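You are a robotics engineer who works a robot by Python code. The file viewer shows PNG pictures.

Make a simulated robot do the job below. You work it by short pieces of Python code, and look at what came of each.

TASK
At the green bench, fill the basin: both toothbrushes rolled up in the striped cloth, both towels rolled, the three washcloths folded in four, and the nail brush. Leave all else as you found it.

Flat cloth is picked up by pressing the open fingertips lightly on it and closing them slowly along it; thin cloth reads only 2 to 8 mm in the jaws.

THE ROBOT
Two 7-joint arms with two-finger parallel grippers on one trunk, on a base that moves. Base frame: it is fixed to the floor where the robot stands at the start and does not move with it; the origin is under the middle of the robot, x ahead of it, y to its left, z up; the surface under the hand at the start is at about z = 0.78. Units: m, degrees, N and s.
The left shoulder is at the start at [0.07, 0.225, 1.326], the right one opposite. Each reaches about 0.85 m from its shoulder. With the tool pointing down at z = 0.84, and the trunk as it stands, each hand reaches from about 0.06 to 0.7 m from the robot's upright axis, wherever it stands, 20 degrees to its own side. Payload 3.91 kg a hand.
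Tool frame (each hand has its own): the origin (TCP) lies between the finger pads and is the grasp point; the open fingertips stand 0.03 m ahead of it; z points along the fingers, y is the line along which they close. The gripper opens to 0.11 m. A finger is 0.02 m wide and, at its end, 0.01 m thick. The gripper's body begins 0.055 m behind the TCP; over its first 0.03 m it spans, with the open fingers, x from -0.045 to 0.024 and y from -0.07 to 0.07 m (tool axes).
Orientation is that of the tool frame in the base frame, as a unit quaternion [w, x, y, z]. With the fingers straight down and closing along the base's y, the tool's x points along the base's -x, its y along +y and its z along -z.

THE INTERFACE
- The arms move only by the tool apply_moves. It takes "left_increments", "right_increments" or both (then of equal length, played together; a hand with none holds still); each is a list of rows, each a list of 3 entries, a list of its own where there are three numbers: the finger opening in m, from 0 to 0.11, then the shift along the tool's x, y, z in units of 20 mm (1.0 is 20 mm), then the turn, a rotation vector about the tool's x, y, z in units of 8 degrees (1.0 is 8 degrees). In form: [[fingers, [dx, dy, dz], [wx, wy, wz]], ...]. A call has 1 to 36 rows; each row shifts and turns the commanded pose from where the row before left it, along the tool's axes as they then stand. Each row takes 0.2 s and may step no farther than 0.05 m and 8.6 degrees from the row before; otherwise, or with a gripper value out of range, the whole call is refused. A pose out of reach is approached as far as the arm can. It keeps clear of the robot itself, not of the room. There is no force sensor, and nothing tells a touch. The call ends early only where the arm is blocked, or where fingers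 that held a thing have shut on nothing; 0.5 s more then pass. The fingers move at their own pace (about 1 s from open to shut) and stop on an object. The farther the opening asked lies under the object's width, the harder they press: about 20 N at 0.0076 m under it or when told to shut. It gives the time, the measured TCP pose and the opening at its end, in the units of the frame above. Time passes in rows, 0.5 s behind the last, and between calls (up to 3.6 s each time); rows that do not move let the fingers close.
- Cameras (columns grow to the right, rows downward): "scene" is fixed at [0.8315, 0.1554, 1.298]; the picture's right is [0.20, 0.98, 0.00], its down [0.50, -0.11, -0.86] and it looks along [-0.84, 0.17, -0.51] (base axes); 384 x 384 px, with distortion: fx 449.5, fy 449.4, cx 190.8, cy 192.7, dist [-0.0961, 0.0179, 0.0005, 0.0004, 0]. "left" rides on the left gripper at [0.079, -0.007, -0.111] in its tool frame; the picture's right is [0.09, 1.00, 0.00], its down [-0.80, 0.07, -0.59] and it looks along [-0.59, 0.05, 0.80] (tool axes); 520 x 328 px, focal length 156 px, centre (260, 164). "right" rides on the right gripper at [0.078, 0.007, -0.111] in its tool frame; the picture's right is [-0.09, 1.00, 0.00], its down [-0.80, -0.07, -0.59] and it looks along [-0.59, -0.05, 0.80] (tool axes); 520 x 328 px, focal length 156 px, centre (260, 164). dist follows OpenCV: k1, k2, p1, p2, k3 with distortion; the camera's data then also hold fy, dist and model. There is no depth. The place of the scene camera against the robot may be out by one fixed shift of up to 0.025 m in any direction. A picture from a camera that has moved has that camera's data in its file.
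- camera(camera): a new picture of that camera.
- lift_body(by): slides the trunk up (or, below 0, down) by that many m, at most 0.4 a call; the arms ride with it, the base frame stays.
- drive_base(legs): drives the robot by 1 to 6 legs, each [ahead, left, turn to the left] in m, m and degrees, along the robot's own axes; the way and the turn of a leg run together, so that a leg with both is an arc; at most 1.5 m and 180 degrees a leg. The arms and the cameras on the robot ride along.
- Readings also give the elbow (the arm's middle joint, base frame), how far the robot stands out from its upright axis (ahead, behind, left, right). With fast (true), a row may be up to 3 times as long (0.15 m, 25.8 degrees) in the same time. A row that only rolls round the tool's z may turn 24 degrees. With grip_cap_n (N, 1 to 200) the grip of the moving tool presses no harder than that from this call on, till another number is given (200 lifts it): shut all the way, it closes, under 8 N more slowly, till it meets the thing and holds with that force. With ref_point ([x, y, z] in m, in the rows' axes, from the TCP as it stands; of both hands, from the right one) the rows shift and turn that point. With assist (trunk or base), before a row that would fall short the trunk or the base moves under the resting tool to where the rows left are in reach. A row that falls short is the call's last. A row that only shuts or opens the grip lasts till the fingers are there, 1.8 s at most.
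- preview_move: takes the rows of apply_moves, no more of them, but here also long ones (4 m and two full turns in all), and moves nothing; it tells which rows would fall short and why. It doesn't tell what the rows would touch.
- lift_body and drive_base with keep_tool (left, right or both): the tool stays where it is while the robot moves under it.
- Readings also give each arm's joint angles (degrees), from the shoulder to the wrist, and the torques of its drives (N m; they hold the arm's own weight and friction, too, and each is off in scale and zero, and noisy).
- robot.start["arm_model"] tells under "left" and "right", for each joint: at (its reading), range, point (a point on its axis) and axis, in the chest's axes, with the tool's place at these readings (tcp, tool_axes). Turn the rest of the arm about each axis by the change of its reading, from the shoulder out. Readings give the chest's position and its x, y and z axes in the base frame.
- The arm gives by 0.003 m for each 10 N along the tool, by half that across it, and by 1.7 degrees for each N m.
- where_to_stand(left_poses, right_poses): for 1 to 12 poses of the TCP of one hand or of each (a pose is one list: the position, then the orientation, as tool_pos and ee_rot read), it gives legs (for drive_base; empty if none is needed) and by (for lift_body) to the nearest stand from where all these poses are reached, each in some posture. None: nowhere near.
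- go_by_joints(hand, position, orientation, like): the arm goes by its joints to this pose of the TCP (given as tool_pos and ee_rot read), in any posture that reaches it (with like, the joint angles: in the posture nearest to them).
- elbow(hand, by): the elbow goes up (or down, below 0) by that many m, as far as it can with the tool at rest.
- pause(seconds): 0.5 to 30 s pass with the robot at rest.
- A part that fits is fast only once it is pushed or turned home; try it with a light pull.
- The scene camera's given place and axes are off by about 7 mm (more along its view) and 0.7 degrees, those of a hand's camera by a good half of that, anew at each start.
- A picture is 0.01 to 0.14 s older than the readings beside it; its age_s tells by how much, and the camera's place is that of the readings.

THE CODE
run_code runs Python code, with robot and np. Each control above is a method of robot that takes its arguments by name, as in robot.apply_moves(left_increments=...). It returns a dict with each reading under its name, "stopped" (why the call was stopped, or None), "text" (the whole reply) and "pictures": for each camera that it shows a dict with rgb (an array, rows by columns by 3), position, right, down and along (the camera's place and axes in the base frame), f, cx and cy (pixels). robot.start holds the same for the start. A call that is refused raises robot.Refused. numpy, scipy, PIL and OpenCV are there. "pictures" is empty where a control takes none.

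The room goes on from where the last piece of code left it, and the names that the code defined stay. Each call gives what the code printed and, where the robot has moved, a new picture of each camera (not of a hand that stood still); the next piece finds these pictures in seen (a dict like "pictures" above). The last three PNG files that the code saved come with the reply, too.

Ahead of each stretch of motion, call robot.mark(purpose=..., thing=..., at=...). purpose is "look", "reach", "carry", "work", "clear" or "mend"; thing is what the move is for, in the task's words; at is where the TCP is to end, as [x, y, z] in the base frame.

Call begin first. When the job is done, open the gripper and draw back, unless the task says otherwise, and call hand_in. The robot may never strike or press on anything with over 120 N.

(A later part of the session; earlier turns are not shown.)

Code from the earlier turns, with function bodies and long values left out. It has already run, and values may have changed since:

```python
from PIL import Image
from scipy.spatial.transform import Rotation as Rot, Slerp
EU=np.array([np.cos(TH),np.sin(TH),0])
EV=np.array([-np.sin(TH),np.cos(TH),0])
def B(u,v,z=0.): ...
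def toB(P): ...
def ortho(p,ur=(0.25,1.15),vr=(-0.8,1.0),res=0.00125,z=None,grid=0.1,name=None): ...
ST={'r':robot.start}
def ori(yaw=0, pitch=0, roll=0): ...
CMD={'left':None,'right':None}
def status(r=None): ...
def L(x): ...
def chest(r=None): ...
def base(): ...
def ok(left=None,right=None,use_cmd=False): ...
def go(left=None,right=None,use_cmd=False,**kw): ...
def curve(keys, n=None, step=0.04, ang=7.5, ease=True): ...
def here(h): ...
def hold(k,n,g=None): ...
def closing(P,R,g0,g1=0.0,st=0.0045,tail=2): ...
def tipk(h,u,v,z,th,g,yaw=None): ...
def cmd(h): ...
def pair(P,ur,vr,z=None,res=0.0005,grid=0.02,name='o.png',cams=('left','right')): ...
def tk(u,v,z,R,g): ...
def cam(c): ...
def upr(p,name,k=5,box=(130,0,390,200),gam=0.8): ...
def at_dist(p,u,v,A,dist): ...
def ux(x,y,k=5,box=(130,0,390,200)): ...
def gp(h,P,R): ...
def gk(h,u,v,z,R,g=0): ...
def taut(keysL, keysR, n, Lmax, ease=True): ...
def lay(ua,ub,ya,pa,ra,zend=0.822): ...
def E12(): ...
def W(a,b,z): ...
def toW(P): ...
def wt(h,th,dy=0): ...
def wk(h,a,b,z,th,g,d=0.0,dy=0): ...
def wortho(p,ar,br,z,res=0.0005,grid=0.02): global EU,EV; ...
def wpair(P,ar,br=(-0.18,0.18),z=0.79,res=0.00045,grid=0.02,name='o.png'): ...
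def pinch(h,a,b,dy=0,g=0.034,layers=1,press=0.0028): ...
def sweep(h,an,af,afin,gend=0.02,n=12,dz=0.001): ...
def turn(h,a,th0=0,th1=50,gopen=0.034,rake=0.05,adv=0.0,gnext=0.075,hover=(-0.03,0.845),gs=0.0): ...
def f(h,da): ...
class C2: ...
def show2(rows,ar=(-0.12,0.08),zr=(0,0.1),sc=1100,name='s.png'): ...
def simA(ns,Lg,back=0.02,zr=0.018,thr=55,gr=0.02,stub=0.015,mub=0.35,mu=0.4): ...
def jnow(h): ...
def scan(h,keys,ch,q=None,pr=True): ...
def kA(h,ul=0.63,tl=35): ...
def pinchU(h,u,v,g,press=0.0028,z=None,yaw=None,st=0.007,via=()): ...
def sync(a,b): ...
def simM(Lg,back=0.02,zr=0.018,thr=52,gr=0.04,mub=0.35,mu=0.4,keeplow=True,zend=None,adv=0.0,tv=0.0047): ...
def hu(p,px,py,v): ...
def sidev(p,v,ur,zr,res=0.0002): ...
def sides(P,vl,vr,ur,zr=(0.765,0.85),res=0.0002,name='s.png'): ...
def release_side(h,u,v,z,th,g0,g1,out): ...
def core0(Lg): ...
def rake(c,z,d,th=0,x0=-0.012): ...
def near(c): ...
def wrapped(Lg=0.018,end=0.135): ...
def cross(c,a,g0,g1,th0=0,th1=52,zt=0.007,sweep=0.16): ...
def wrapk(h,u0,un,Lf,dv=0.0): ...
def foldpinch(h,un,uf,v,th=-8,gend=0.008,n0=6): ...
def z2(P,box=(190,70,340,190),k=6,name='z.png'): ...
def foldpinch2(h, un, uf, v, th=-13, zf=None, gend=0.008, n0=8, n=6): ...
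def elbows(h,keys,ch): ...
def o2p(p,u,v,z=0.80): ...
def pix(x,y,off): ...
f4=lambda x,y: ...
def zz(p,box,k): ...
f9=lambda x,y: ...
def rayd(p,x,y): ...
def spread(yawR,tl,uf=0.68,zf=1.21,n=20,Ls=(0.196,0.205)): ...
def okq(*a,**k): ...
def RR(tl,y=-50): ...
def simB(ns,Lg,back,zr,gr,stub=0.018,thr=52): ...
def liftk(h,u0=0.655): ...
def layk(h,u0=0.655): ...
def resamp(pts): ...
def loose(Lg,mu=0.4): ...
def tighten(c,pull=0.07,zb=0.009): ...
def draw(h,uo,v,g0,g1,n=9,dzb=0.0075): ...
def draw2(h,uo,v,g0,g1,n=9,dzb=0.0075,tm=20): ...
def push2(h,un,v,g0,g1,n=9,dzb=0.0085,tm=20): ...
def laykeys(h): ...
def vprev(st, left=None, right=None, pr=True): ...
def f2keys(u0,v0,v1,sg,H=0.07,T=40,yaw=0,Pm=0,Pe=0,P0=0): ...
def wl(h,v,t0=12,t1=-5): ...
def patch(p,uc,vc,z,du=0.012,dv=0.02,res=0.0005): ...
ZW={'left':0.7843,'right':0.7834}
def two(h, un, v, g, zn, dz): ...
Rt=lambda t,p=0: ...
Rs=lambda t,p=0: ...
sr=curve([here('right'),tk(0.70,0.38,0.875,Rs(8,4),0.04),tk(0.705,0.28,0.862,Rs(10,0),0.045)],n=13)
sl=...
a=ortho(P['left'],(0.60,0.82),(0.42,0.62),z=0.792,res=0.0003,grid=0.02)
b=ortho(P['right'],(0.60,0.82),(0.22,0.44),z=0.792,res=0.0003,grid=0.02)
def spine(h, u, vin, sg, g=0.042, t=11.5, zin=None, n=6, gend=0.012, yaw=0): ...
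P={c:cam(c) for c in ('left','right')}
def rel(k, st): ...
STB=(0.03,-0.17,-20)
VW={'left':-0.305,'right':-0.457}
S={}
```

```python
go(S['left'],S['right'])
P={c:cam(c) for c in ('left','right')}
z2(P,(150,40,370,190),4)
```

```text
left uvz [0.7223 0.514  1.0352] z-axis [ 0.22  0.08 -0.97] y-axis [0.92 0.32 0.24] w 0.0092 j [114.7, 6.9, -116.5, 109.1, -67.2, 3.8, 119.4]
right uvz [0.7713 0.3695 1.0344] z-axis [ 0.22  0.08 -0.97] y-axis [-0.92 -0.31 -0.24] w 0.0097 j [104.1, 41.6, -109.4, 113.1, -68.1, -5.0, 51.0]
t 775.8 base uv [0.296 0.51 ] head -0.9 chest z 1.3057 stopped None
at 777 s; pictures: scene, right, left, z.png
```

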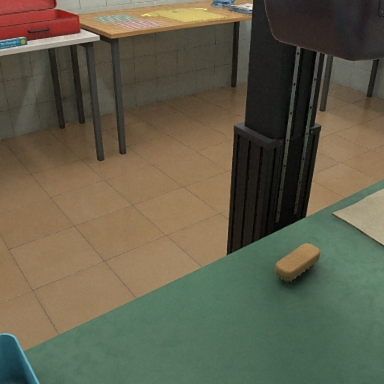

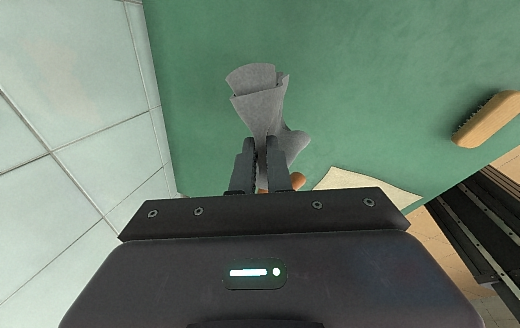

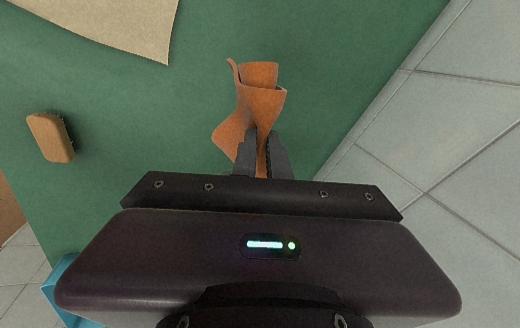

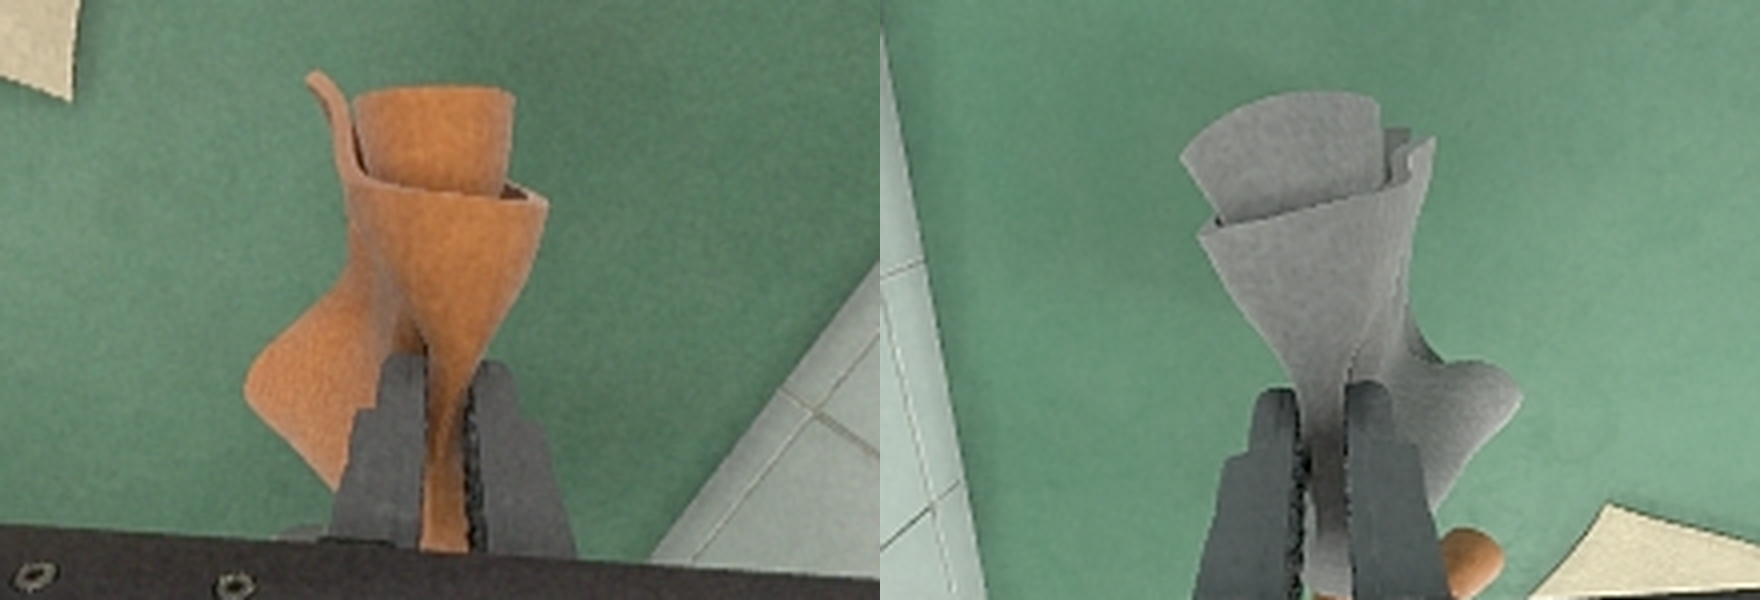

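```python
def drive2(u,v,head,f=0.45,**kw):
    bu,bv,h=base(); d=np.array([u-bu,v-bv]); th=np.radians(head-h)
    rot=lambda x,a:np.array([x[0]*np.cos(a)-x[1]*np.sin(a),x[0]*np.sin(a)+x[1]*np.cos(a)])
    a=rot(d*f,-np.radians(h)-th/2)*((th/2)/np.sin(th/2) if abs(th)>1e-6 else 1); legs=[[float(a[0]),float(a[1]),float(head-h)]]
    if f<1: b=rot(d*(1-f),-np.radians(head)); legs.append([float(b[0]),float(b[1]),0.0])
    r=robot.drive_base(legs=legs,**kw); ST['r']=r; CMD['left']=CMD['right']=None; status(); return r
drive2(0.03,-0.16,-20)
print(ST['r']['stands out'],toB(ST['r']['right_elbow']))
P={c:cam(c) for c in ('left','right')}
pair(P,(0.34,0.74),(-0.66,-0.12),z=0.79,res=0.0006)
```

```text
left uvz [ 0.4304 -0.309   1.0351] z-axis [ 0.24 -0.   -0.97] y-axis [0.97 0.   0.24] w 0.0092 j [114.8, 6.9, -116.5, 109.2, -67.3, 3.7, 119.5]
right uvz [ 0.4297 -0.4618  1.0348] z-axis [ 0.24  0.   -0.97] y-axis [-0.97  0.01 -0.24] w 0.0097 j [105.2, 41.5, -110.5, 113.2, -67.2, -4.3, 51.0]
t 782.9 base uv [ 0.026 -0.176] head -20.1 chest z 1.3056 stopped None
[0.52, 0.26, 0.31, 0.48] [ 0.1700907  -0.65885822  1.361     ]
at 784 s; pictures: scene, right, left, o.png
```

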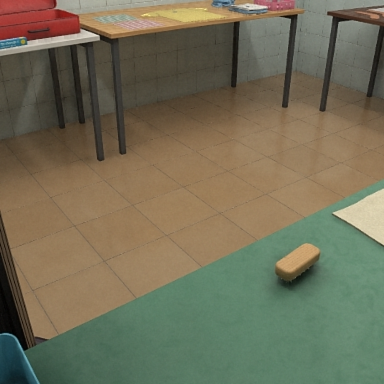

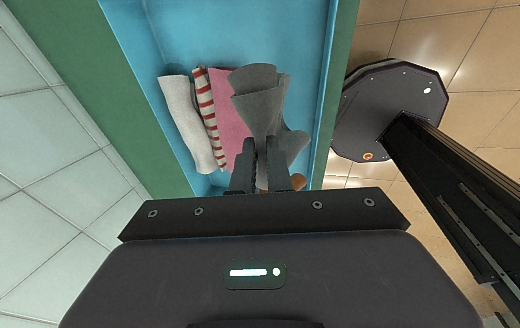

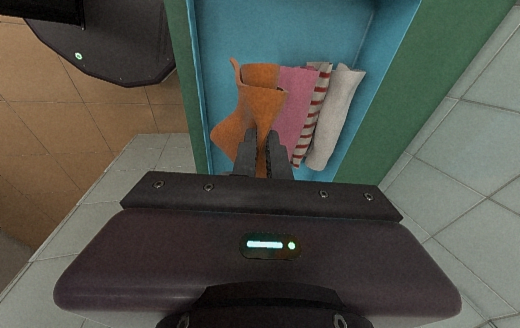

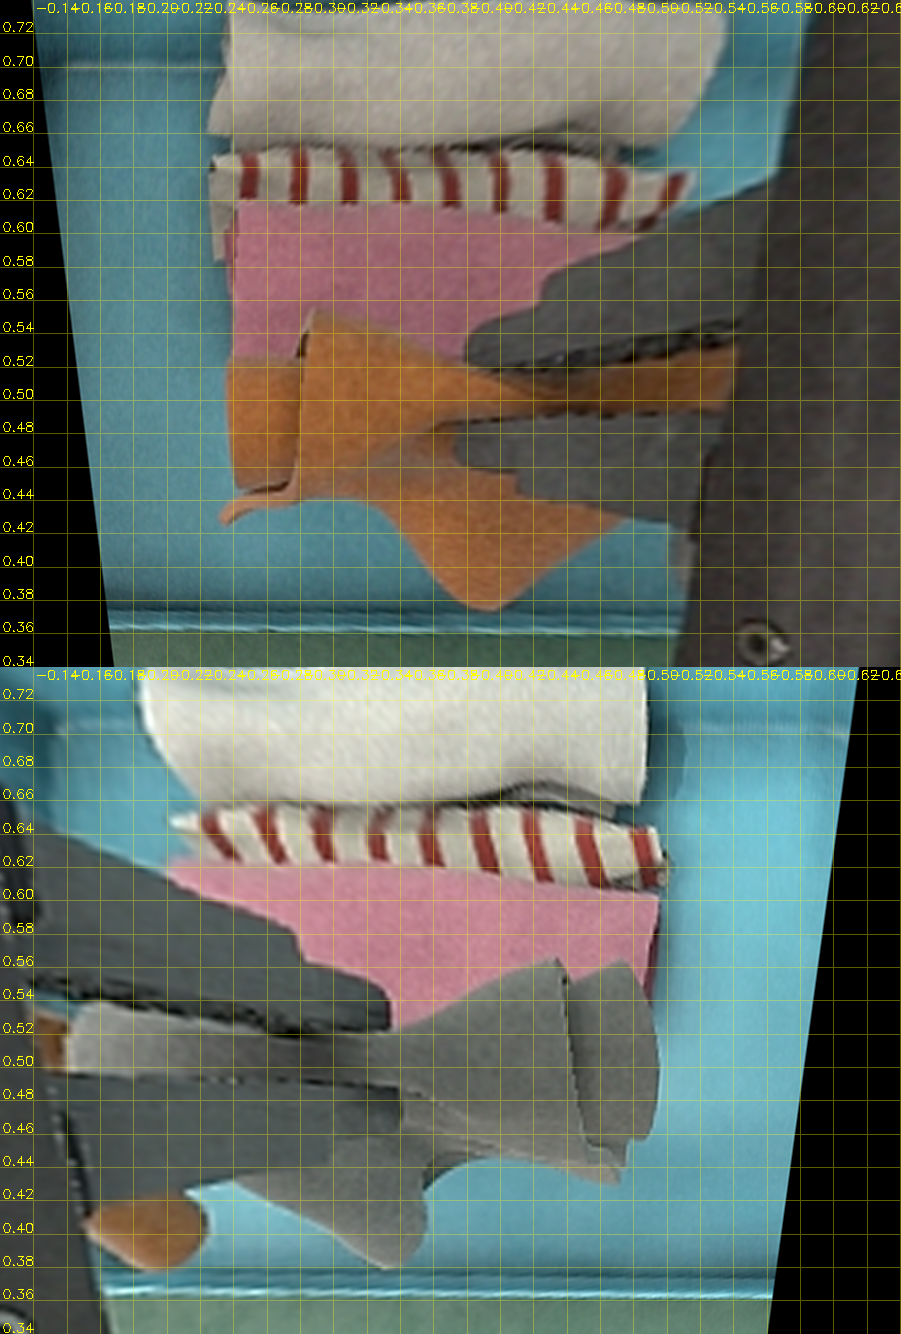

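```python
VW={'left':-0.305,'right':-0.457}
def wpath(h):
    v=VW[h]; dz=0 if h=='left' else 0.006
    ks=[here(h)[:2]+(0,),tipk(h,0.442,v,0.945,12,0),tipk(h,0.428,v,0.898+dz,9,0),tipk(h,0.445,v,0.868+dz,6,0),tipk(h,0.475,v,0.832+dz,1,0),tipk(h,0.497,v,0.806,-3,0)]
    return curve(ks,n=20)
S={h:wpath(h) for h in VW}
E={h:curve([S[h][-1],tipk(h,0.508,VW[h],0.799,-5,0),tipk(h,0.524,VW[h],0.798,-6,0)],n=4) for h in VW}
print(ok(S['left']+E['left'],S['right']+E['right']))
elbows('right',(S['right']+E['right'])[::3],chest())
```

```text
True
   right [ 0.43 -0.46  1.03] [ 107.   39. -115.  112.  -64.   -3.   52.] 0.0 19.9 elbow [ 0.18 -0.66  1.37]
   right [ 0.44 -0.46  1.  ] [ 101.   38. -113.  109.  -64.   -6.   50.] 0.0 20.5 elbow [ 0.19 -0.65  1.35]
   right [ 0.43 -0.46  0.96] [  95.   37. -112.  105.  -63.  -10.   47.] 0.0 20.9 elbow [ 0.2  -0.65  1.32]
   right [ 0.43 -0.46  0.92] [  89.   35. -111.  101.  -63.  -11.   44.] 0.0 21.1 elbow [ 0.2  -0.65  1.29]
   right [ 0.45 -0.46  0.89] [  85.   28. -111.   88.  -63.   -7.   40.] 0.0 21.0 elbow [ 0.23 -0.62  1.27]
   right [ 0.48 -0.46  0.87] [  82.   20. -112.   74.  -64.   -1.   35.] 0.0 20.3 elbow [ 0.25 -0.59  1.25]
   right [ 0.49 -0.46  0.84] [  78.   13. -112.   60.  -65.    3.   29.] 0.0 19.2 elbow [ 0.27 -0.56  1.24]
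   right [ 0.51 -0.46  0.83] [  76.    5. -114.   44.  -67.    9.   24.] 0.0 17.1 elbow [ 0.29 -0.52  1.22]
at 784 s; pictures: scene
```

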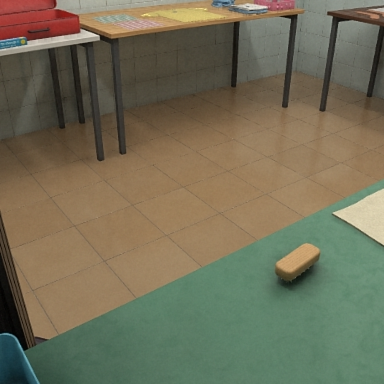

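```python
go(S['left'],S['right'])
P={c:cam(c) for c in ('left','right')}
z2(P,(130,30,390,190),3.5 and 4)
pair(P,(0.36,0.66),(-0.56,-0.20),z=0.79)
```

```text
left uvz [ 0.4992 -0.3031  0.8364] z-axis [-0.06 -0.   -1.  ] y-axis [ 1.    0.   -0.06] w 0.0092 j [86.6, 4.8, -128.7, 71.8, -51.3, 11.1, 91.1]
right uvz [ 0.5    -0.4554  0.8376] z-axis [-0.05  0.   -1.  ] y-axis [-1.   -0.    0.05] w 0.0097 j [81.2, 11.1, -119.7, 59.9, -60.4, 8.9, 32.7]
t 788.0 base uv [ 0.026 -0.176] head -20.1 chest z 1.3054 stopped None
at 788 s; pictures: scene, right, left, o.png
```

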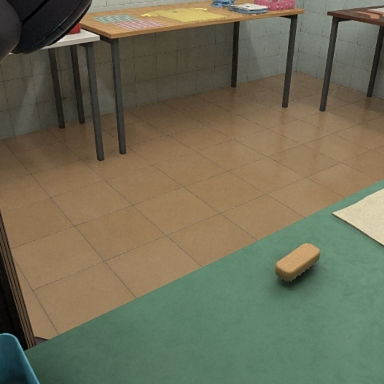

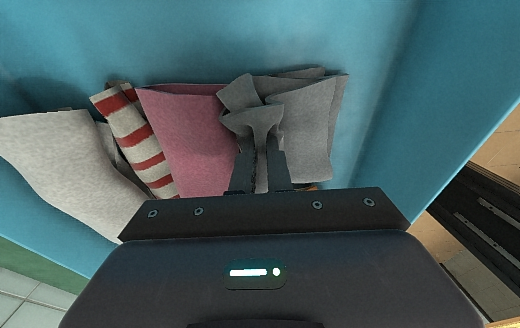

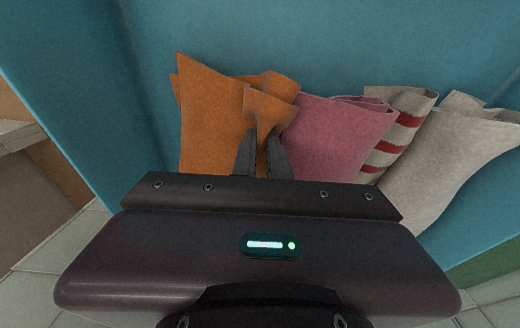

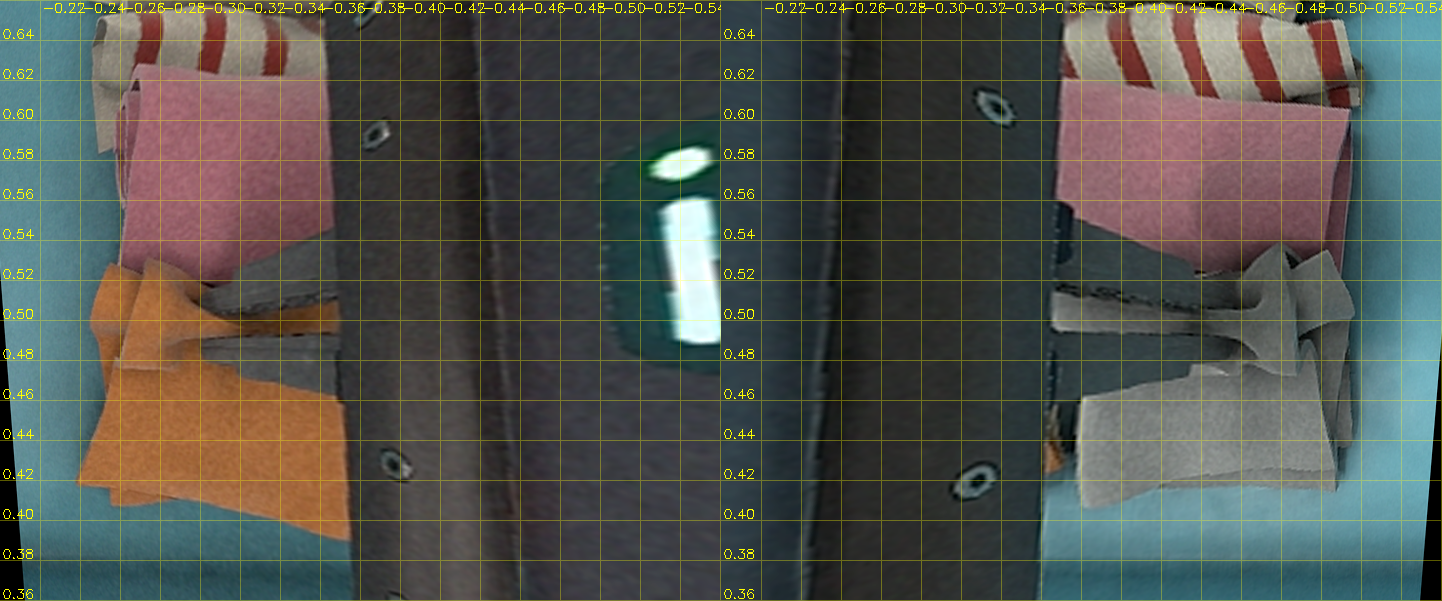

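```python
a=np.array(Image.fromarray(P['left']['rgb']).crop((150,35,380,195)).resize((1380,960),Image.LANCZOS)); b=np.array(Image.fromarray(P['right']['rgb']).crop((140,45,370,205)).resize((1380,960),Image.LANCZOS))
Image.fromarray((255*(a/255.)**0.7).astype(np.uint8)).save('a.png'); Image.fromarray((255*(b/255.)**0.7).astype(np.uint8)).save('b.png')
```

```text
at 788 s; pictures: a.png, b.png
```

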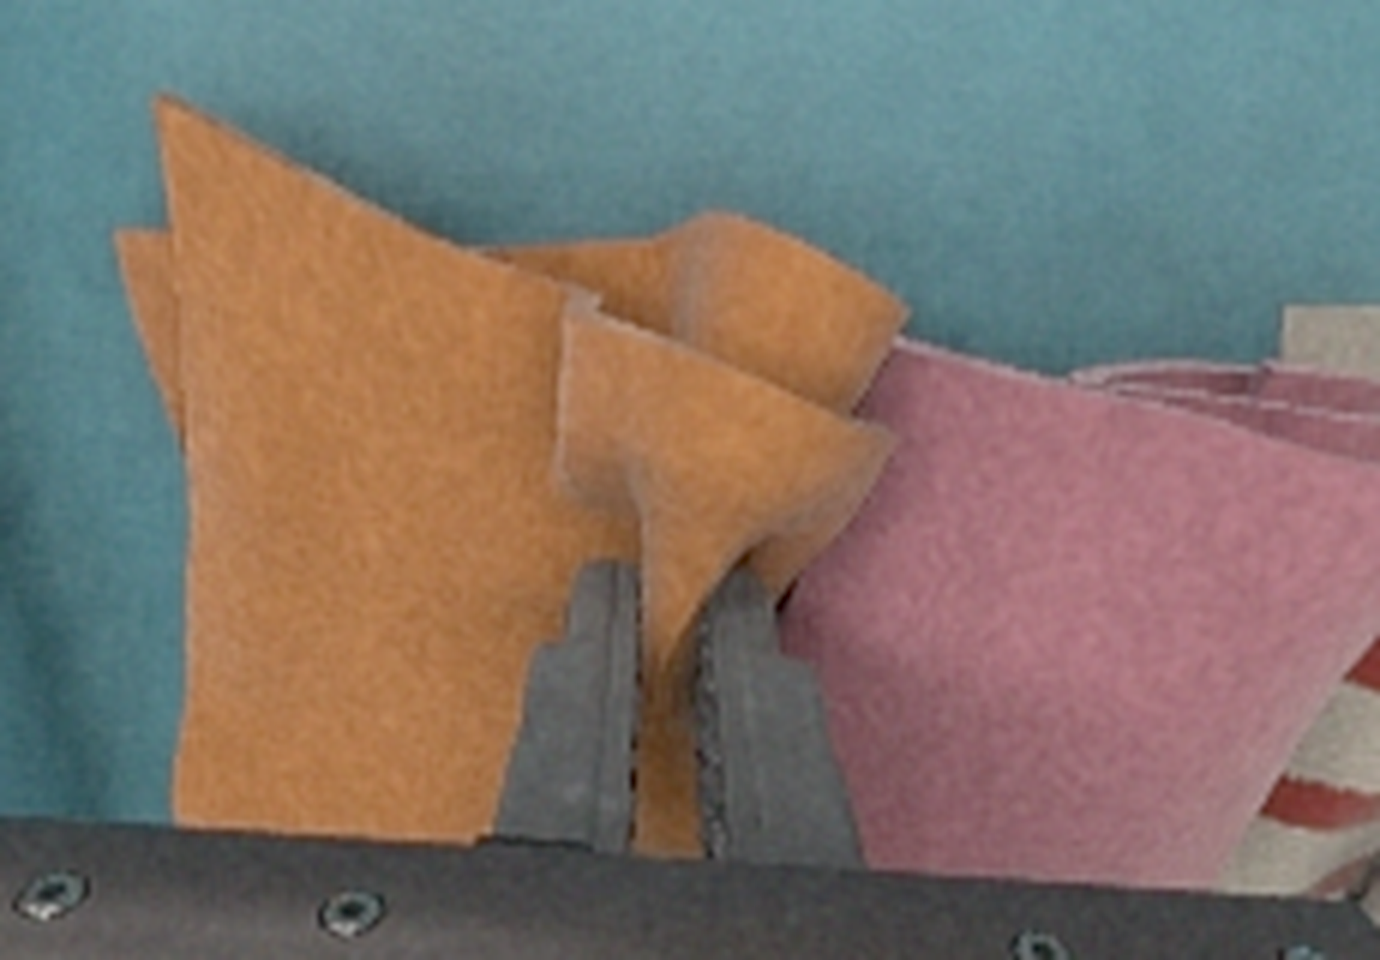

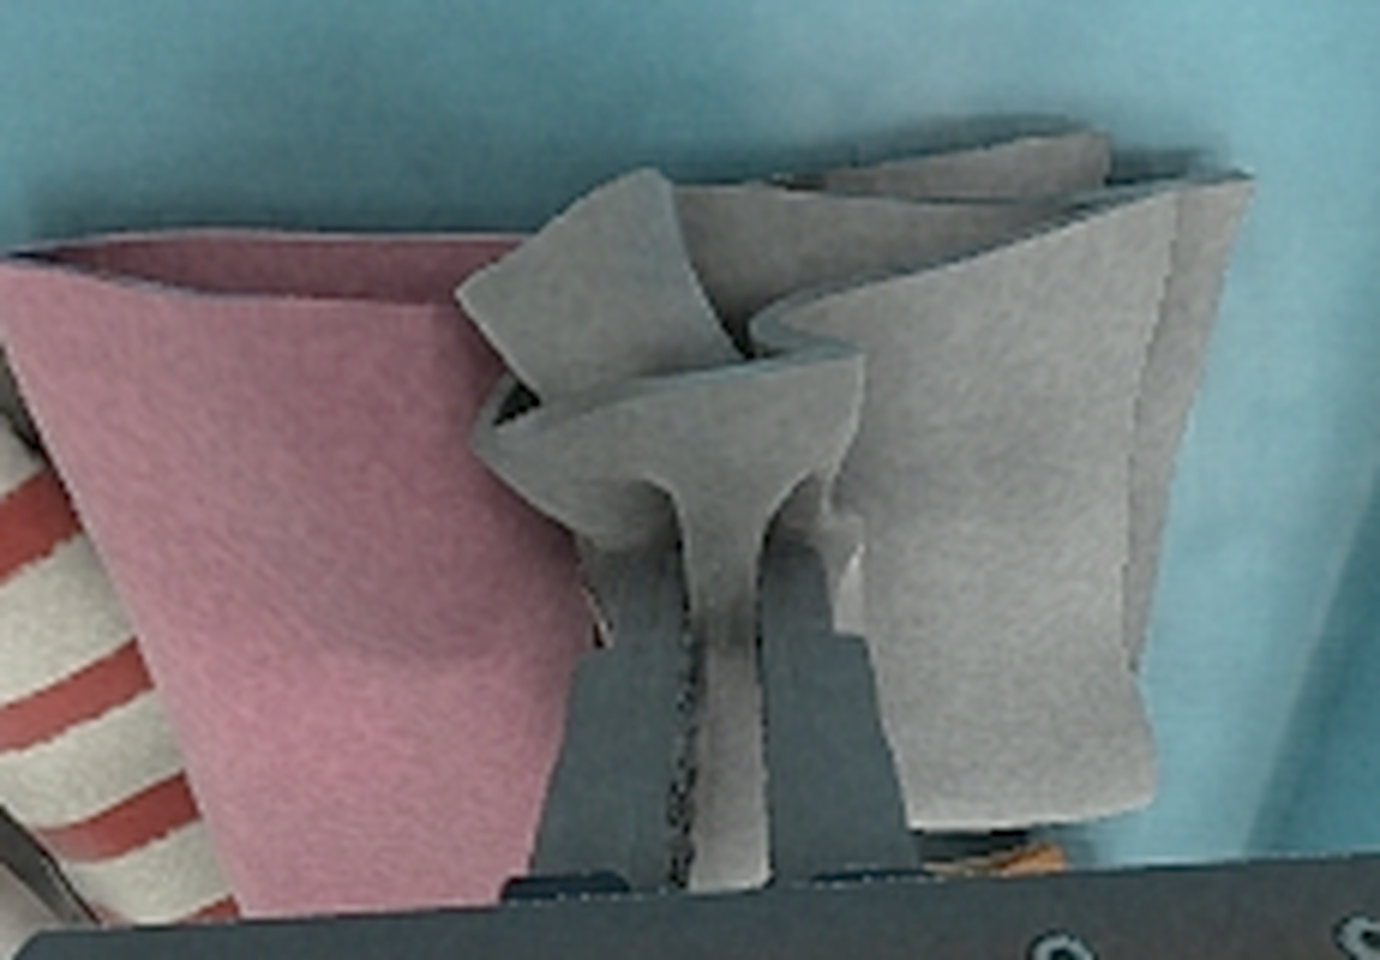

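```python
E={h:curve([cmd(h),tipk(h,0.51,VW[h],0.802,-6,0),tipk(h,0.529,VW[h],0.801,-8,0)],n=6) for h in VW}
go(E['left'],E['right'],use_cmd=True)
P={c:cam(c) for c in ('left','right')}
def lr(P,bl=(150,35,380,195),br=(140,45,370,205),k=4):
    ims=[np.array(Image.fromarray(P[c]['rgb']).crop(b).resize(((b[2]-b[0])*k,(b[3]-b[1])*k),Image.LANCZOS)) for c,b in (('left',bl),('right',br))]
    Image.fromarray((255*(np.hstack(ims)/255.)**0.7).astype(np.uint8)).save('z.png')
lr(P); pair(P,(0.36,0.66),(-0.56,-0.20),z=0.795)
```

```text
left uvz [ 0.5339 -0.3041  0.8318] z-axis [-0.14 -0.   -0.99] y-axis [ 0.99  0.   -0.14] w 0.0092 j [82.2, 2.6, -126.2, 56.5, -55.7, 19.8, 80.1]
right uvz [ 0.5358 -0.4551  0.832 ] z-axis [-0.14 -0.   -0.99] y-axis [-0.99 -0.    0.14] w 0.0097 j [75.6, -7.5, -130.1, 25.9, -65.5, 28.6, 22.4]
t 789.6 base uv [ 0.026 -0.176] head -20.1 chest z 1.3053 stopped None
at 790 s; pictures: scene, right, left, z.png, o.png
```

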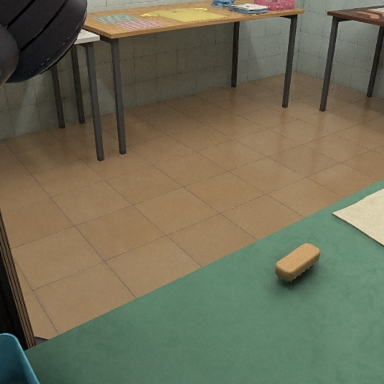

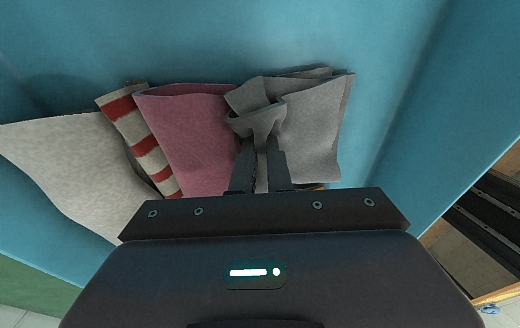

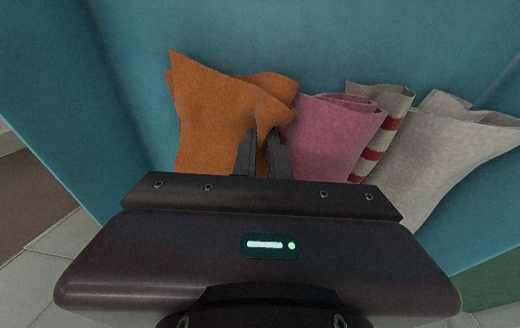

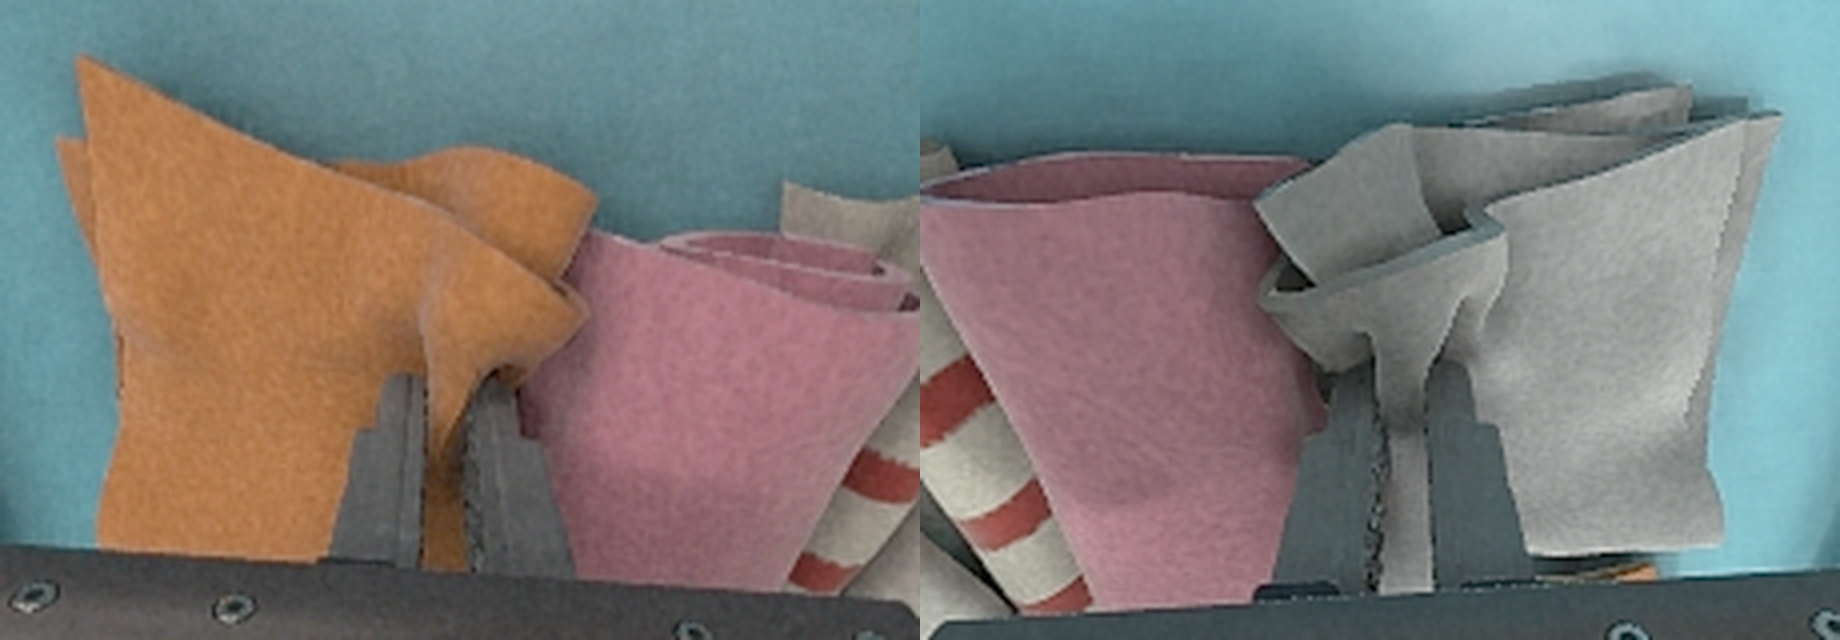

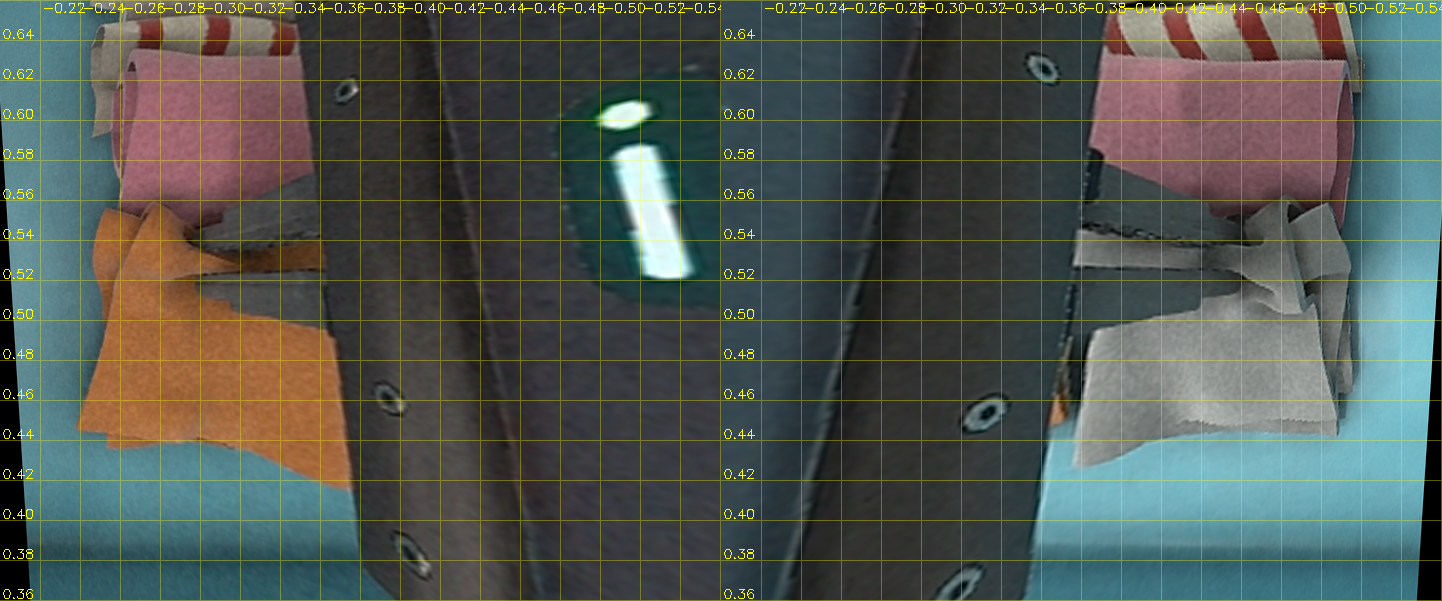

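```python
S={}
for h in VW:
    v=VW[h]
    s=[tipk(h,0.529-d,v,0.801+dz,-8,g) for d,dz,g in ((0.001,0.001,0.016),(0.003,0.002,0.024),(0.005,0.003,0.031))]; s+=hold(s[-1],1)
    s+=curve([s[-1],tipk(h,0.525,v,0.84,-5,0.032),tipk(h,0.51,v,0.912,6,0.034)],n=8)
    S[h]=s
robot.mark(purpose='clear',thing='orange and grey washcloths',at=L(S['left'][-1][0]))
go(S['left'],S['right'],use_cmd=True)
P={c:cam(c) for c in ('left','right')}; PB1=P
lr(P,(170,35,350,195),(170,35,350,195),5); pair(P,(0.36,0.72),(-0.56,-0.20),z=0.797)
```

```text
left uvz [ 0.5063 -0.3039  0.9422] z-axis [ 0.1  -0.   -0.99] y-axis [0.99 0.   0.1 ] w 0.0343 j [97.6, 11.5, -119.1, 88.3, -63.0, 2.0, 96.9]
right uvz [ 0.5068 -0.4566  0.9416] z-axis [ 0.1  0.  -1. ] y-axis [-1.   0.  -0.1] w 0.0338 j [92.5, 22.8, -112.9, 81.2, -64.0, 1.8, 39.5]
t 793.4 base uv [ 0.026 -0.176] head -20.1 chest z 1.3049 stopped None
at 793 s; pictures: scene, right, left, z.png, o.png
```

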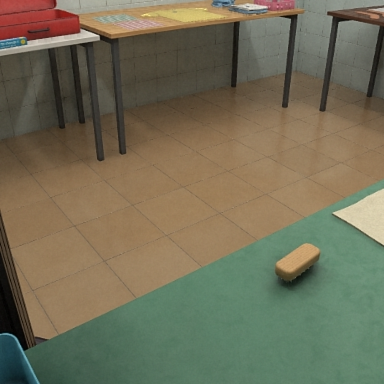

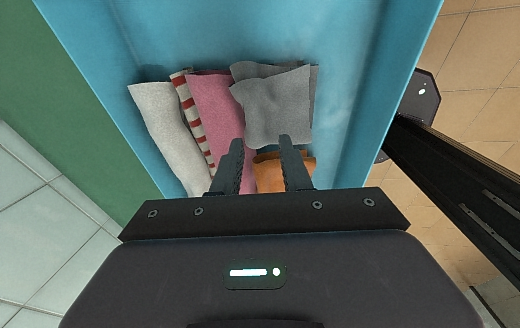

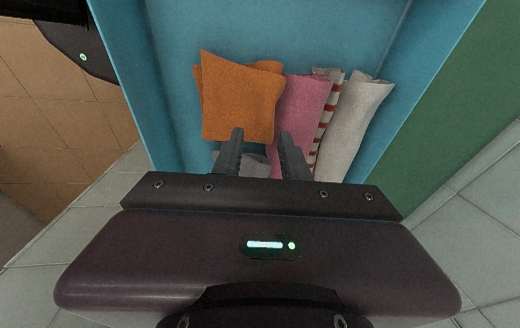

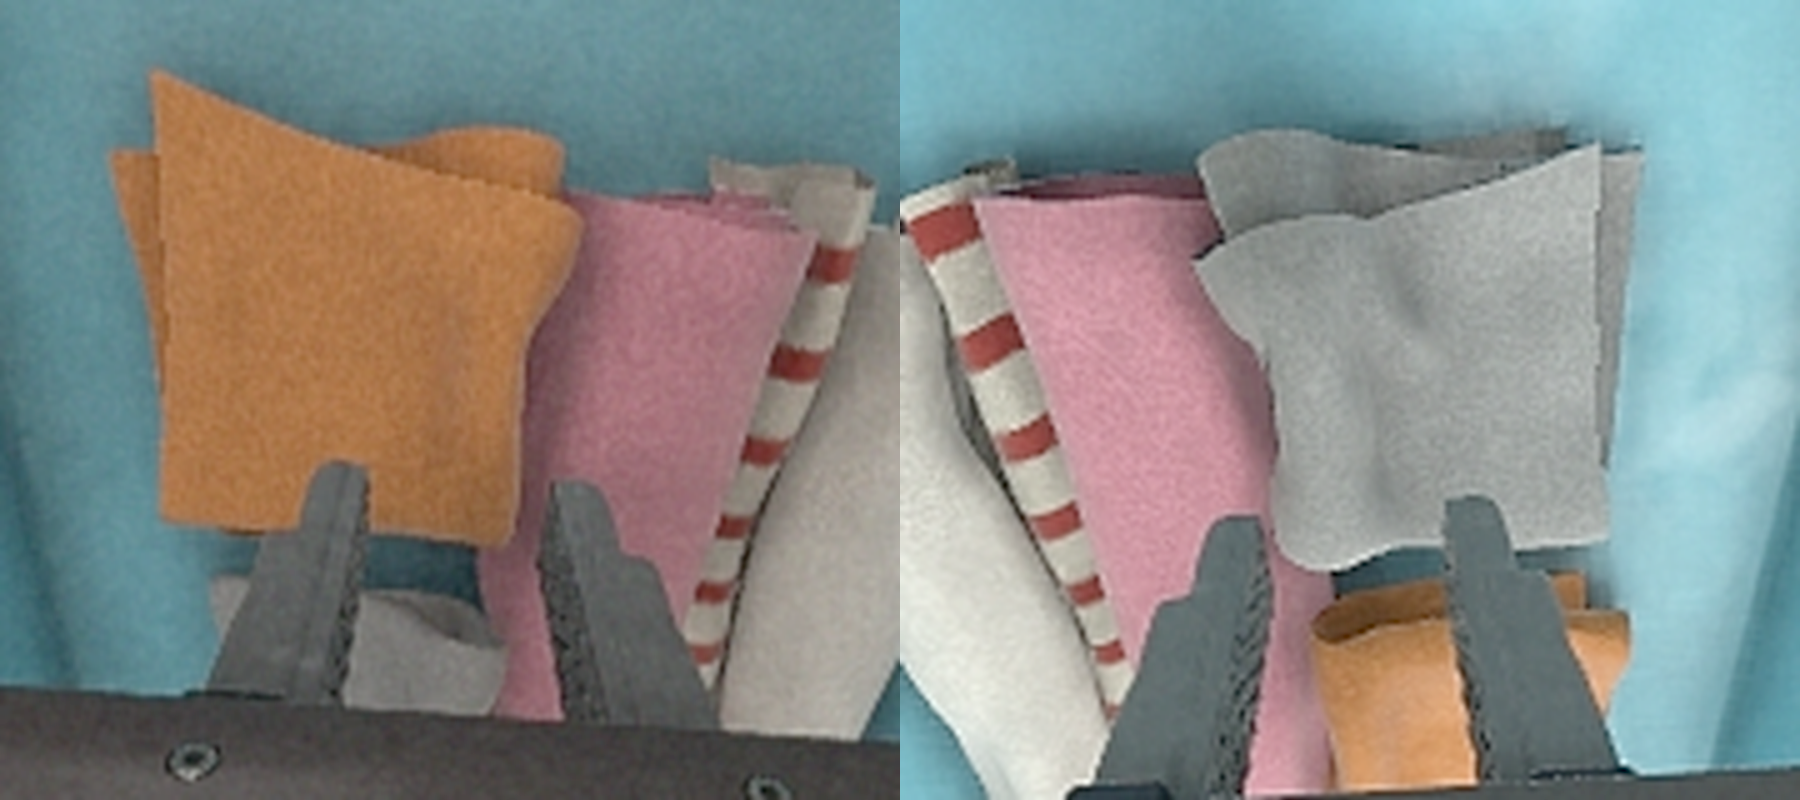

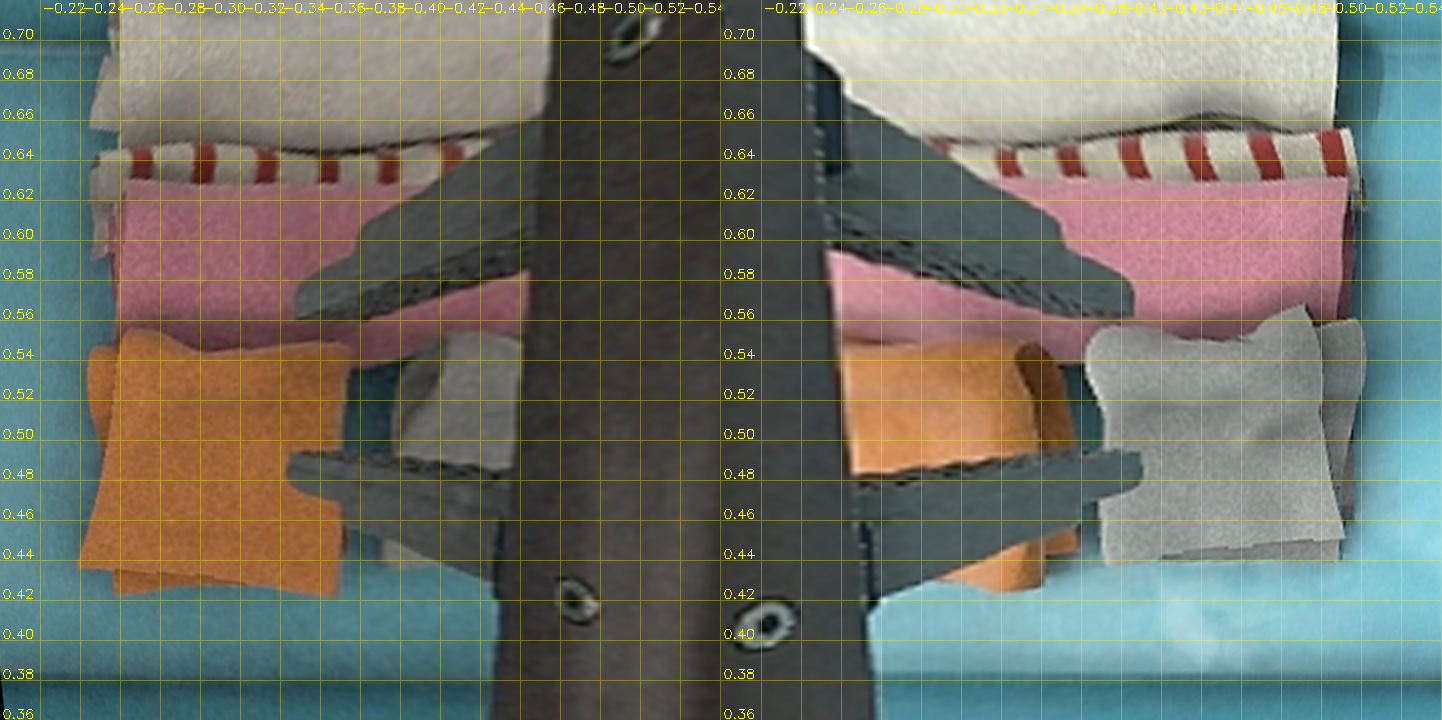

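```python
ST2=(0.035,0.605,0)
S={}
for h,v in (('left',0.712),('right',0.551)):
    e=rel(tipk(h,0.575,v,0.91,4,0.034),ST2); S[h]=curve([here(h),e],n=7); print(toB(e[0]).round(3))
robot.mark(purpose='reach',thing='beige washcloth',at=L(B(0.583,0.712,0.814)))
go(S['left'],S['right'],quiet=True)
drive2(*ST2)
P={c:cam(c) for c in ('left','right')}
pair(P,(0.32,0.66),(0.45,0.81),z=0.783)
```

```text
[ 0.568 -0.26   0.94 ]
[ 0.512 -0.411  0.94 ]
left uvz [0.5646 0.719  0.9392] z-axis [ 0.07 -0.   -1.  ] y-axis [1.   0.02 0.07] w 0.0343 j [100.7, 16.7, -126.5, 83.4, -56.3, 9.7, 67.6]
right uvz [0.5656 0.5589 0.9397] z-axis [ 0.07 -0.   -1.  ] y-axis [-1.   -0.02 -0.07] w 0.0338 j [89.0, 15.7, -108.0, 77.0, -69.9, -0.9, 62.0]
t 799.9 base uv [0.029 0.607] head 1.1 chest z 1.3052 stopped None
at 800 s; pictures: scene, right, left, o.png
```

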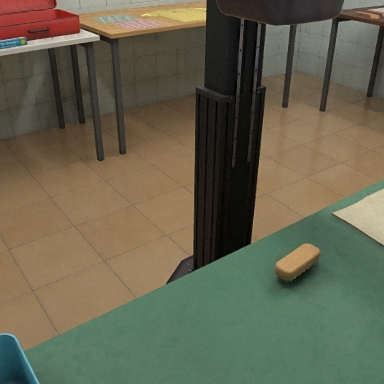

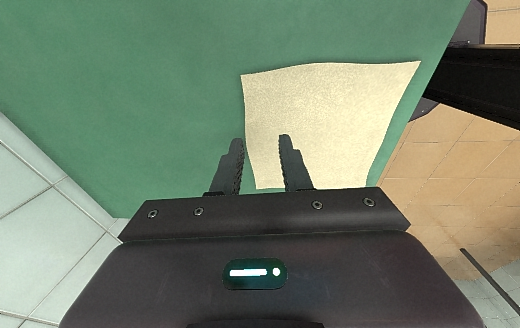

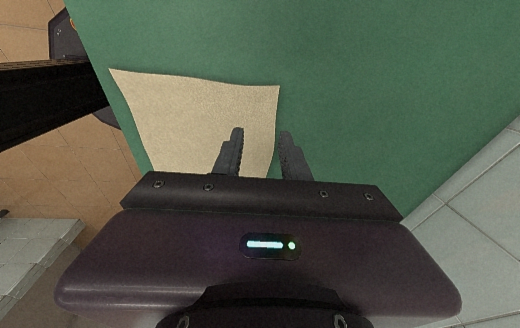

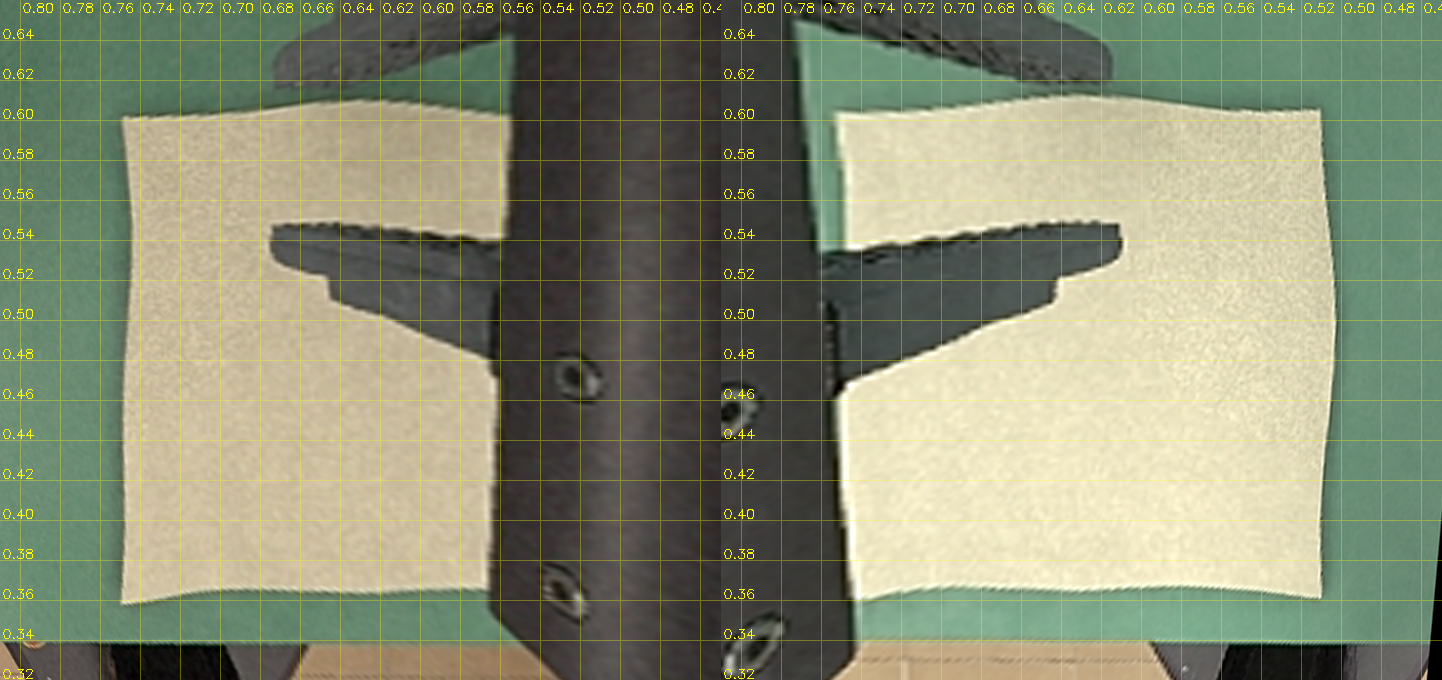

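```python
F={'left':(0.5785,None,0.708,0.708),'right':(0.580,None,0.551,0.551)}
S={}
for h in F:
    u0,u1,v0,v1=F[h]
    k=tipk(h,u0,v0,ZW[h]-0.003,0,0.036)
    S[h]=curve([here(h),tipk(h,u0,v0,0.815,0,0.036),k],n=9)+hold(k,1)+closing(k[0],k[1],0.036,0,0.007,3)
go(S['left'],S['right'])
P={c:cam(c) for c in ('left','right')}
z2(P,(190,70,340,190),6)
pair(P,(0.32,0.66),(0.45,0.81),z=0.783)
```

```text
left uvz [0.5785 0.706  0.8143] z-axis [ 0. -0. -1.] y-axis [ 1. -0.  0.] w 0.007 j [79.3, 6.7, -124.0, 54.6, -54.2, 10.1, 53.3]
right uvz [0.5801 0.5504 0.8135] z-axis [ 0.  0. -1.] y-axis [-1. -0. -0.] w 0.0046 j [74.5, 4.6, -114.2, 49.1, -60.3, 3.9, 49.5]
t 810.9 base uv [0.029 0.607] head 1.1 chest z 1.3057 stopped None
at 811 s; pictures: scene, right, left, z.png, o.png
```

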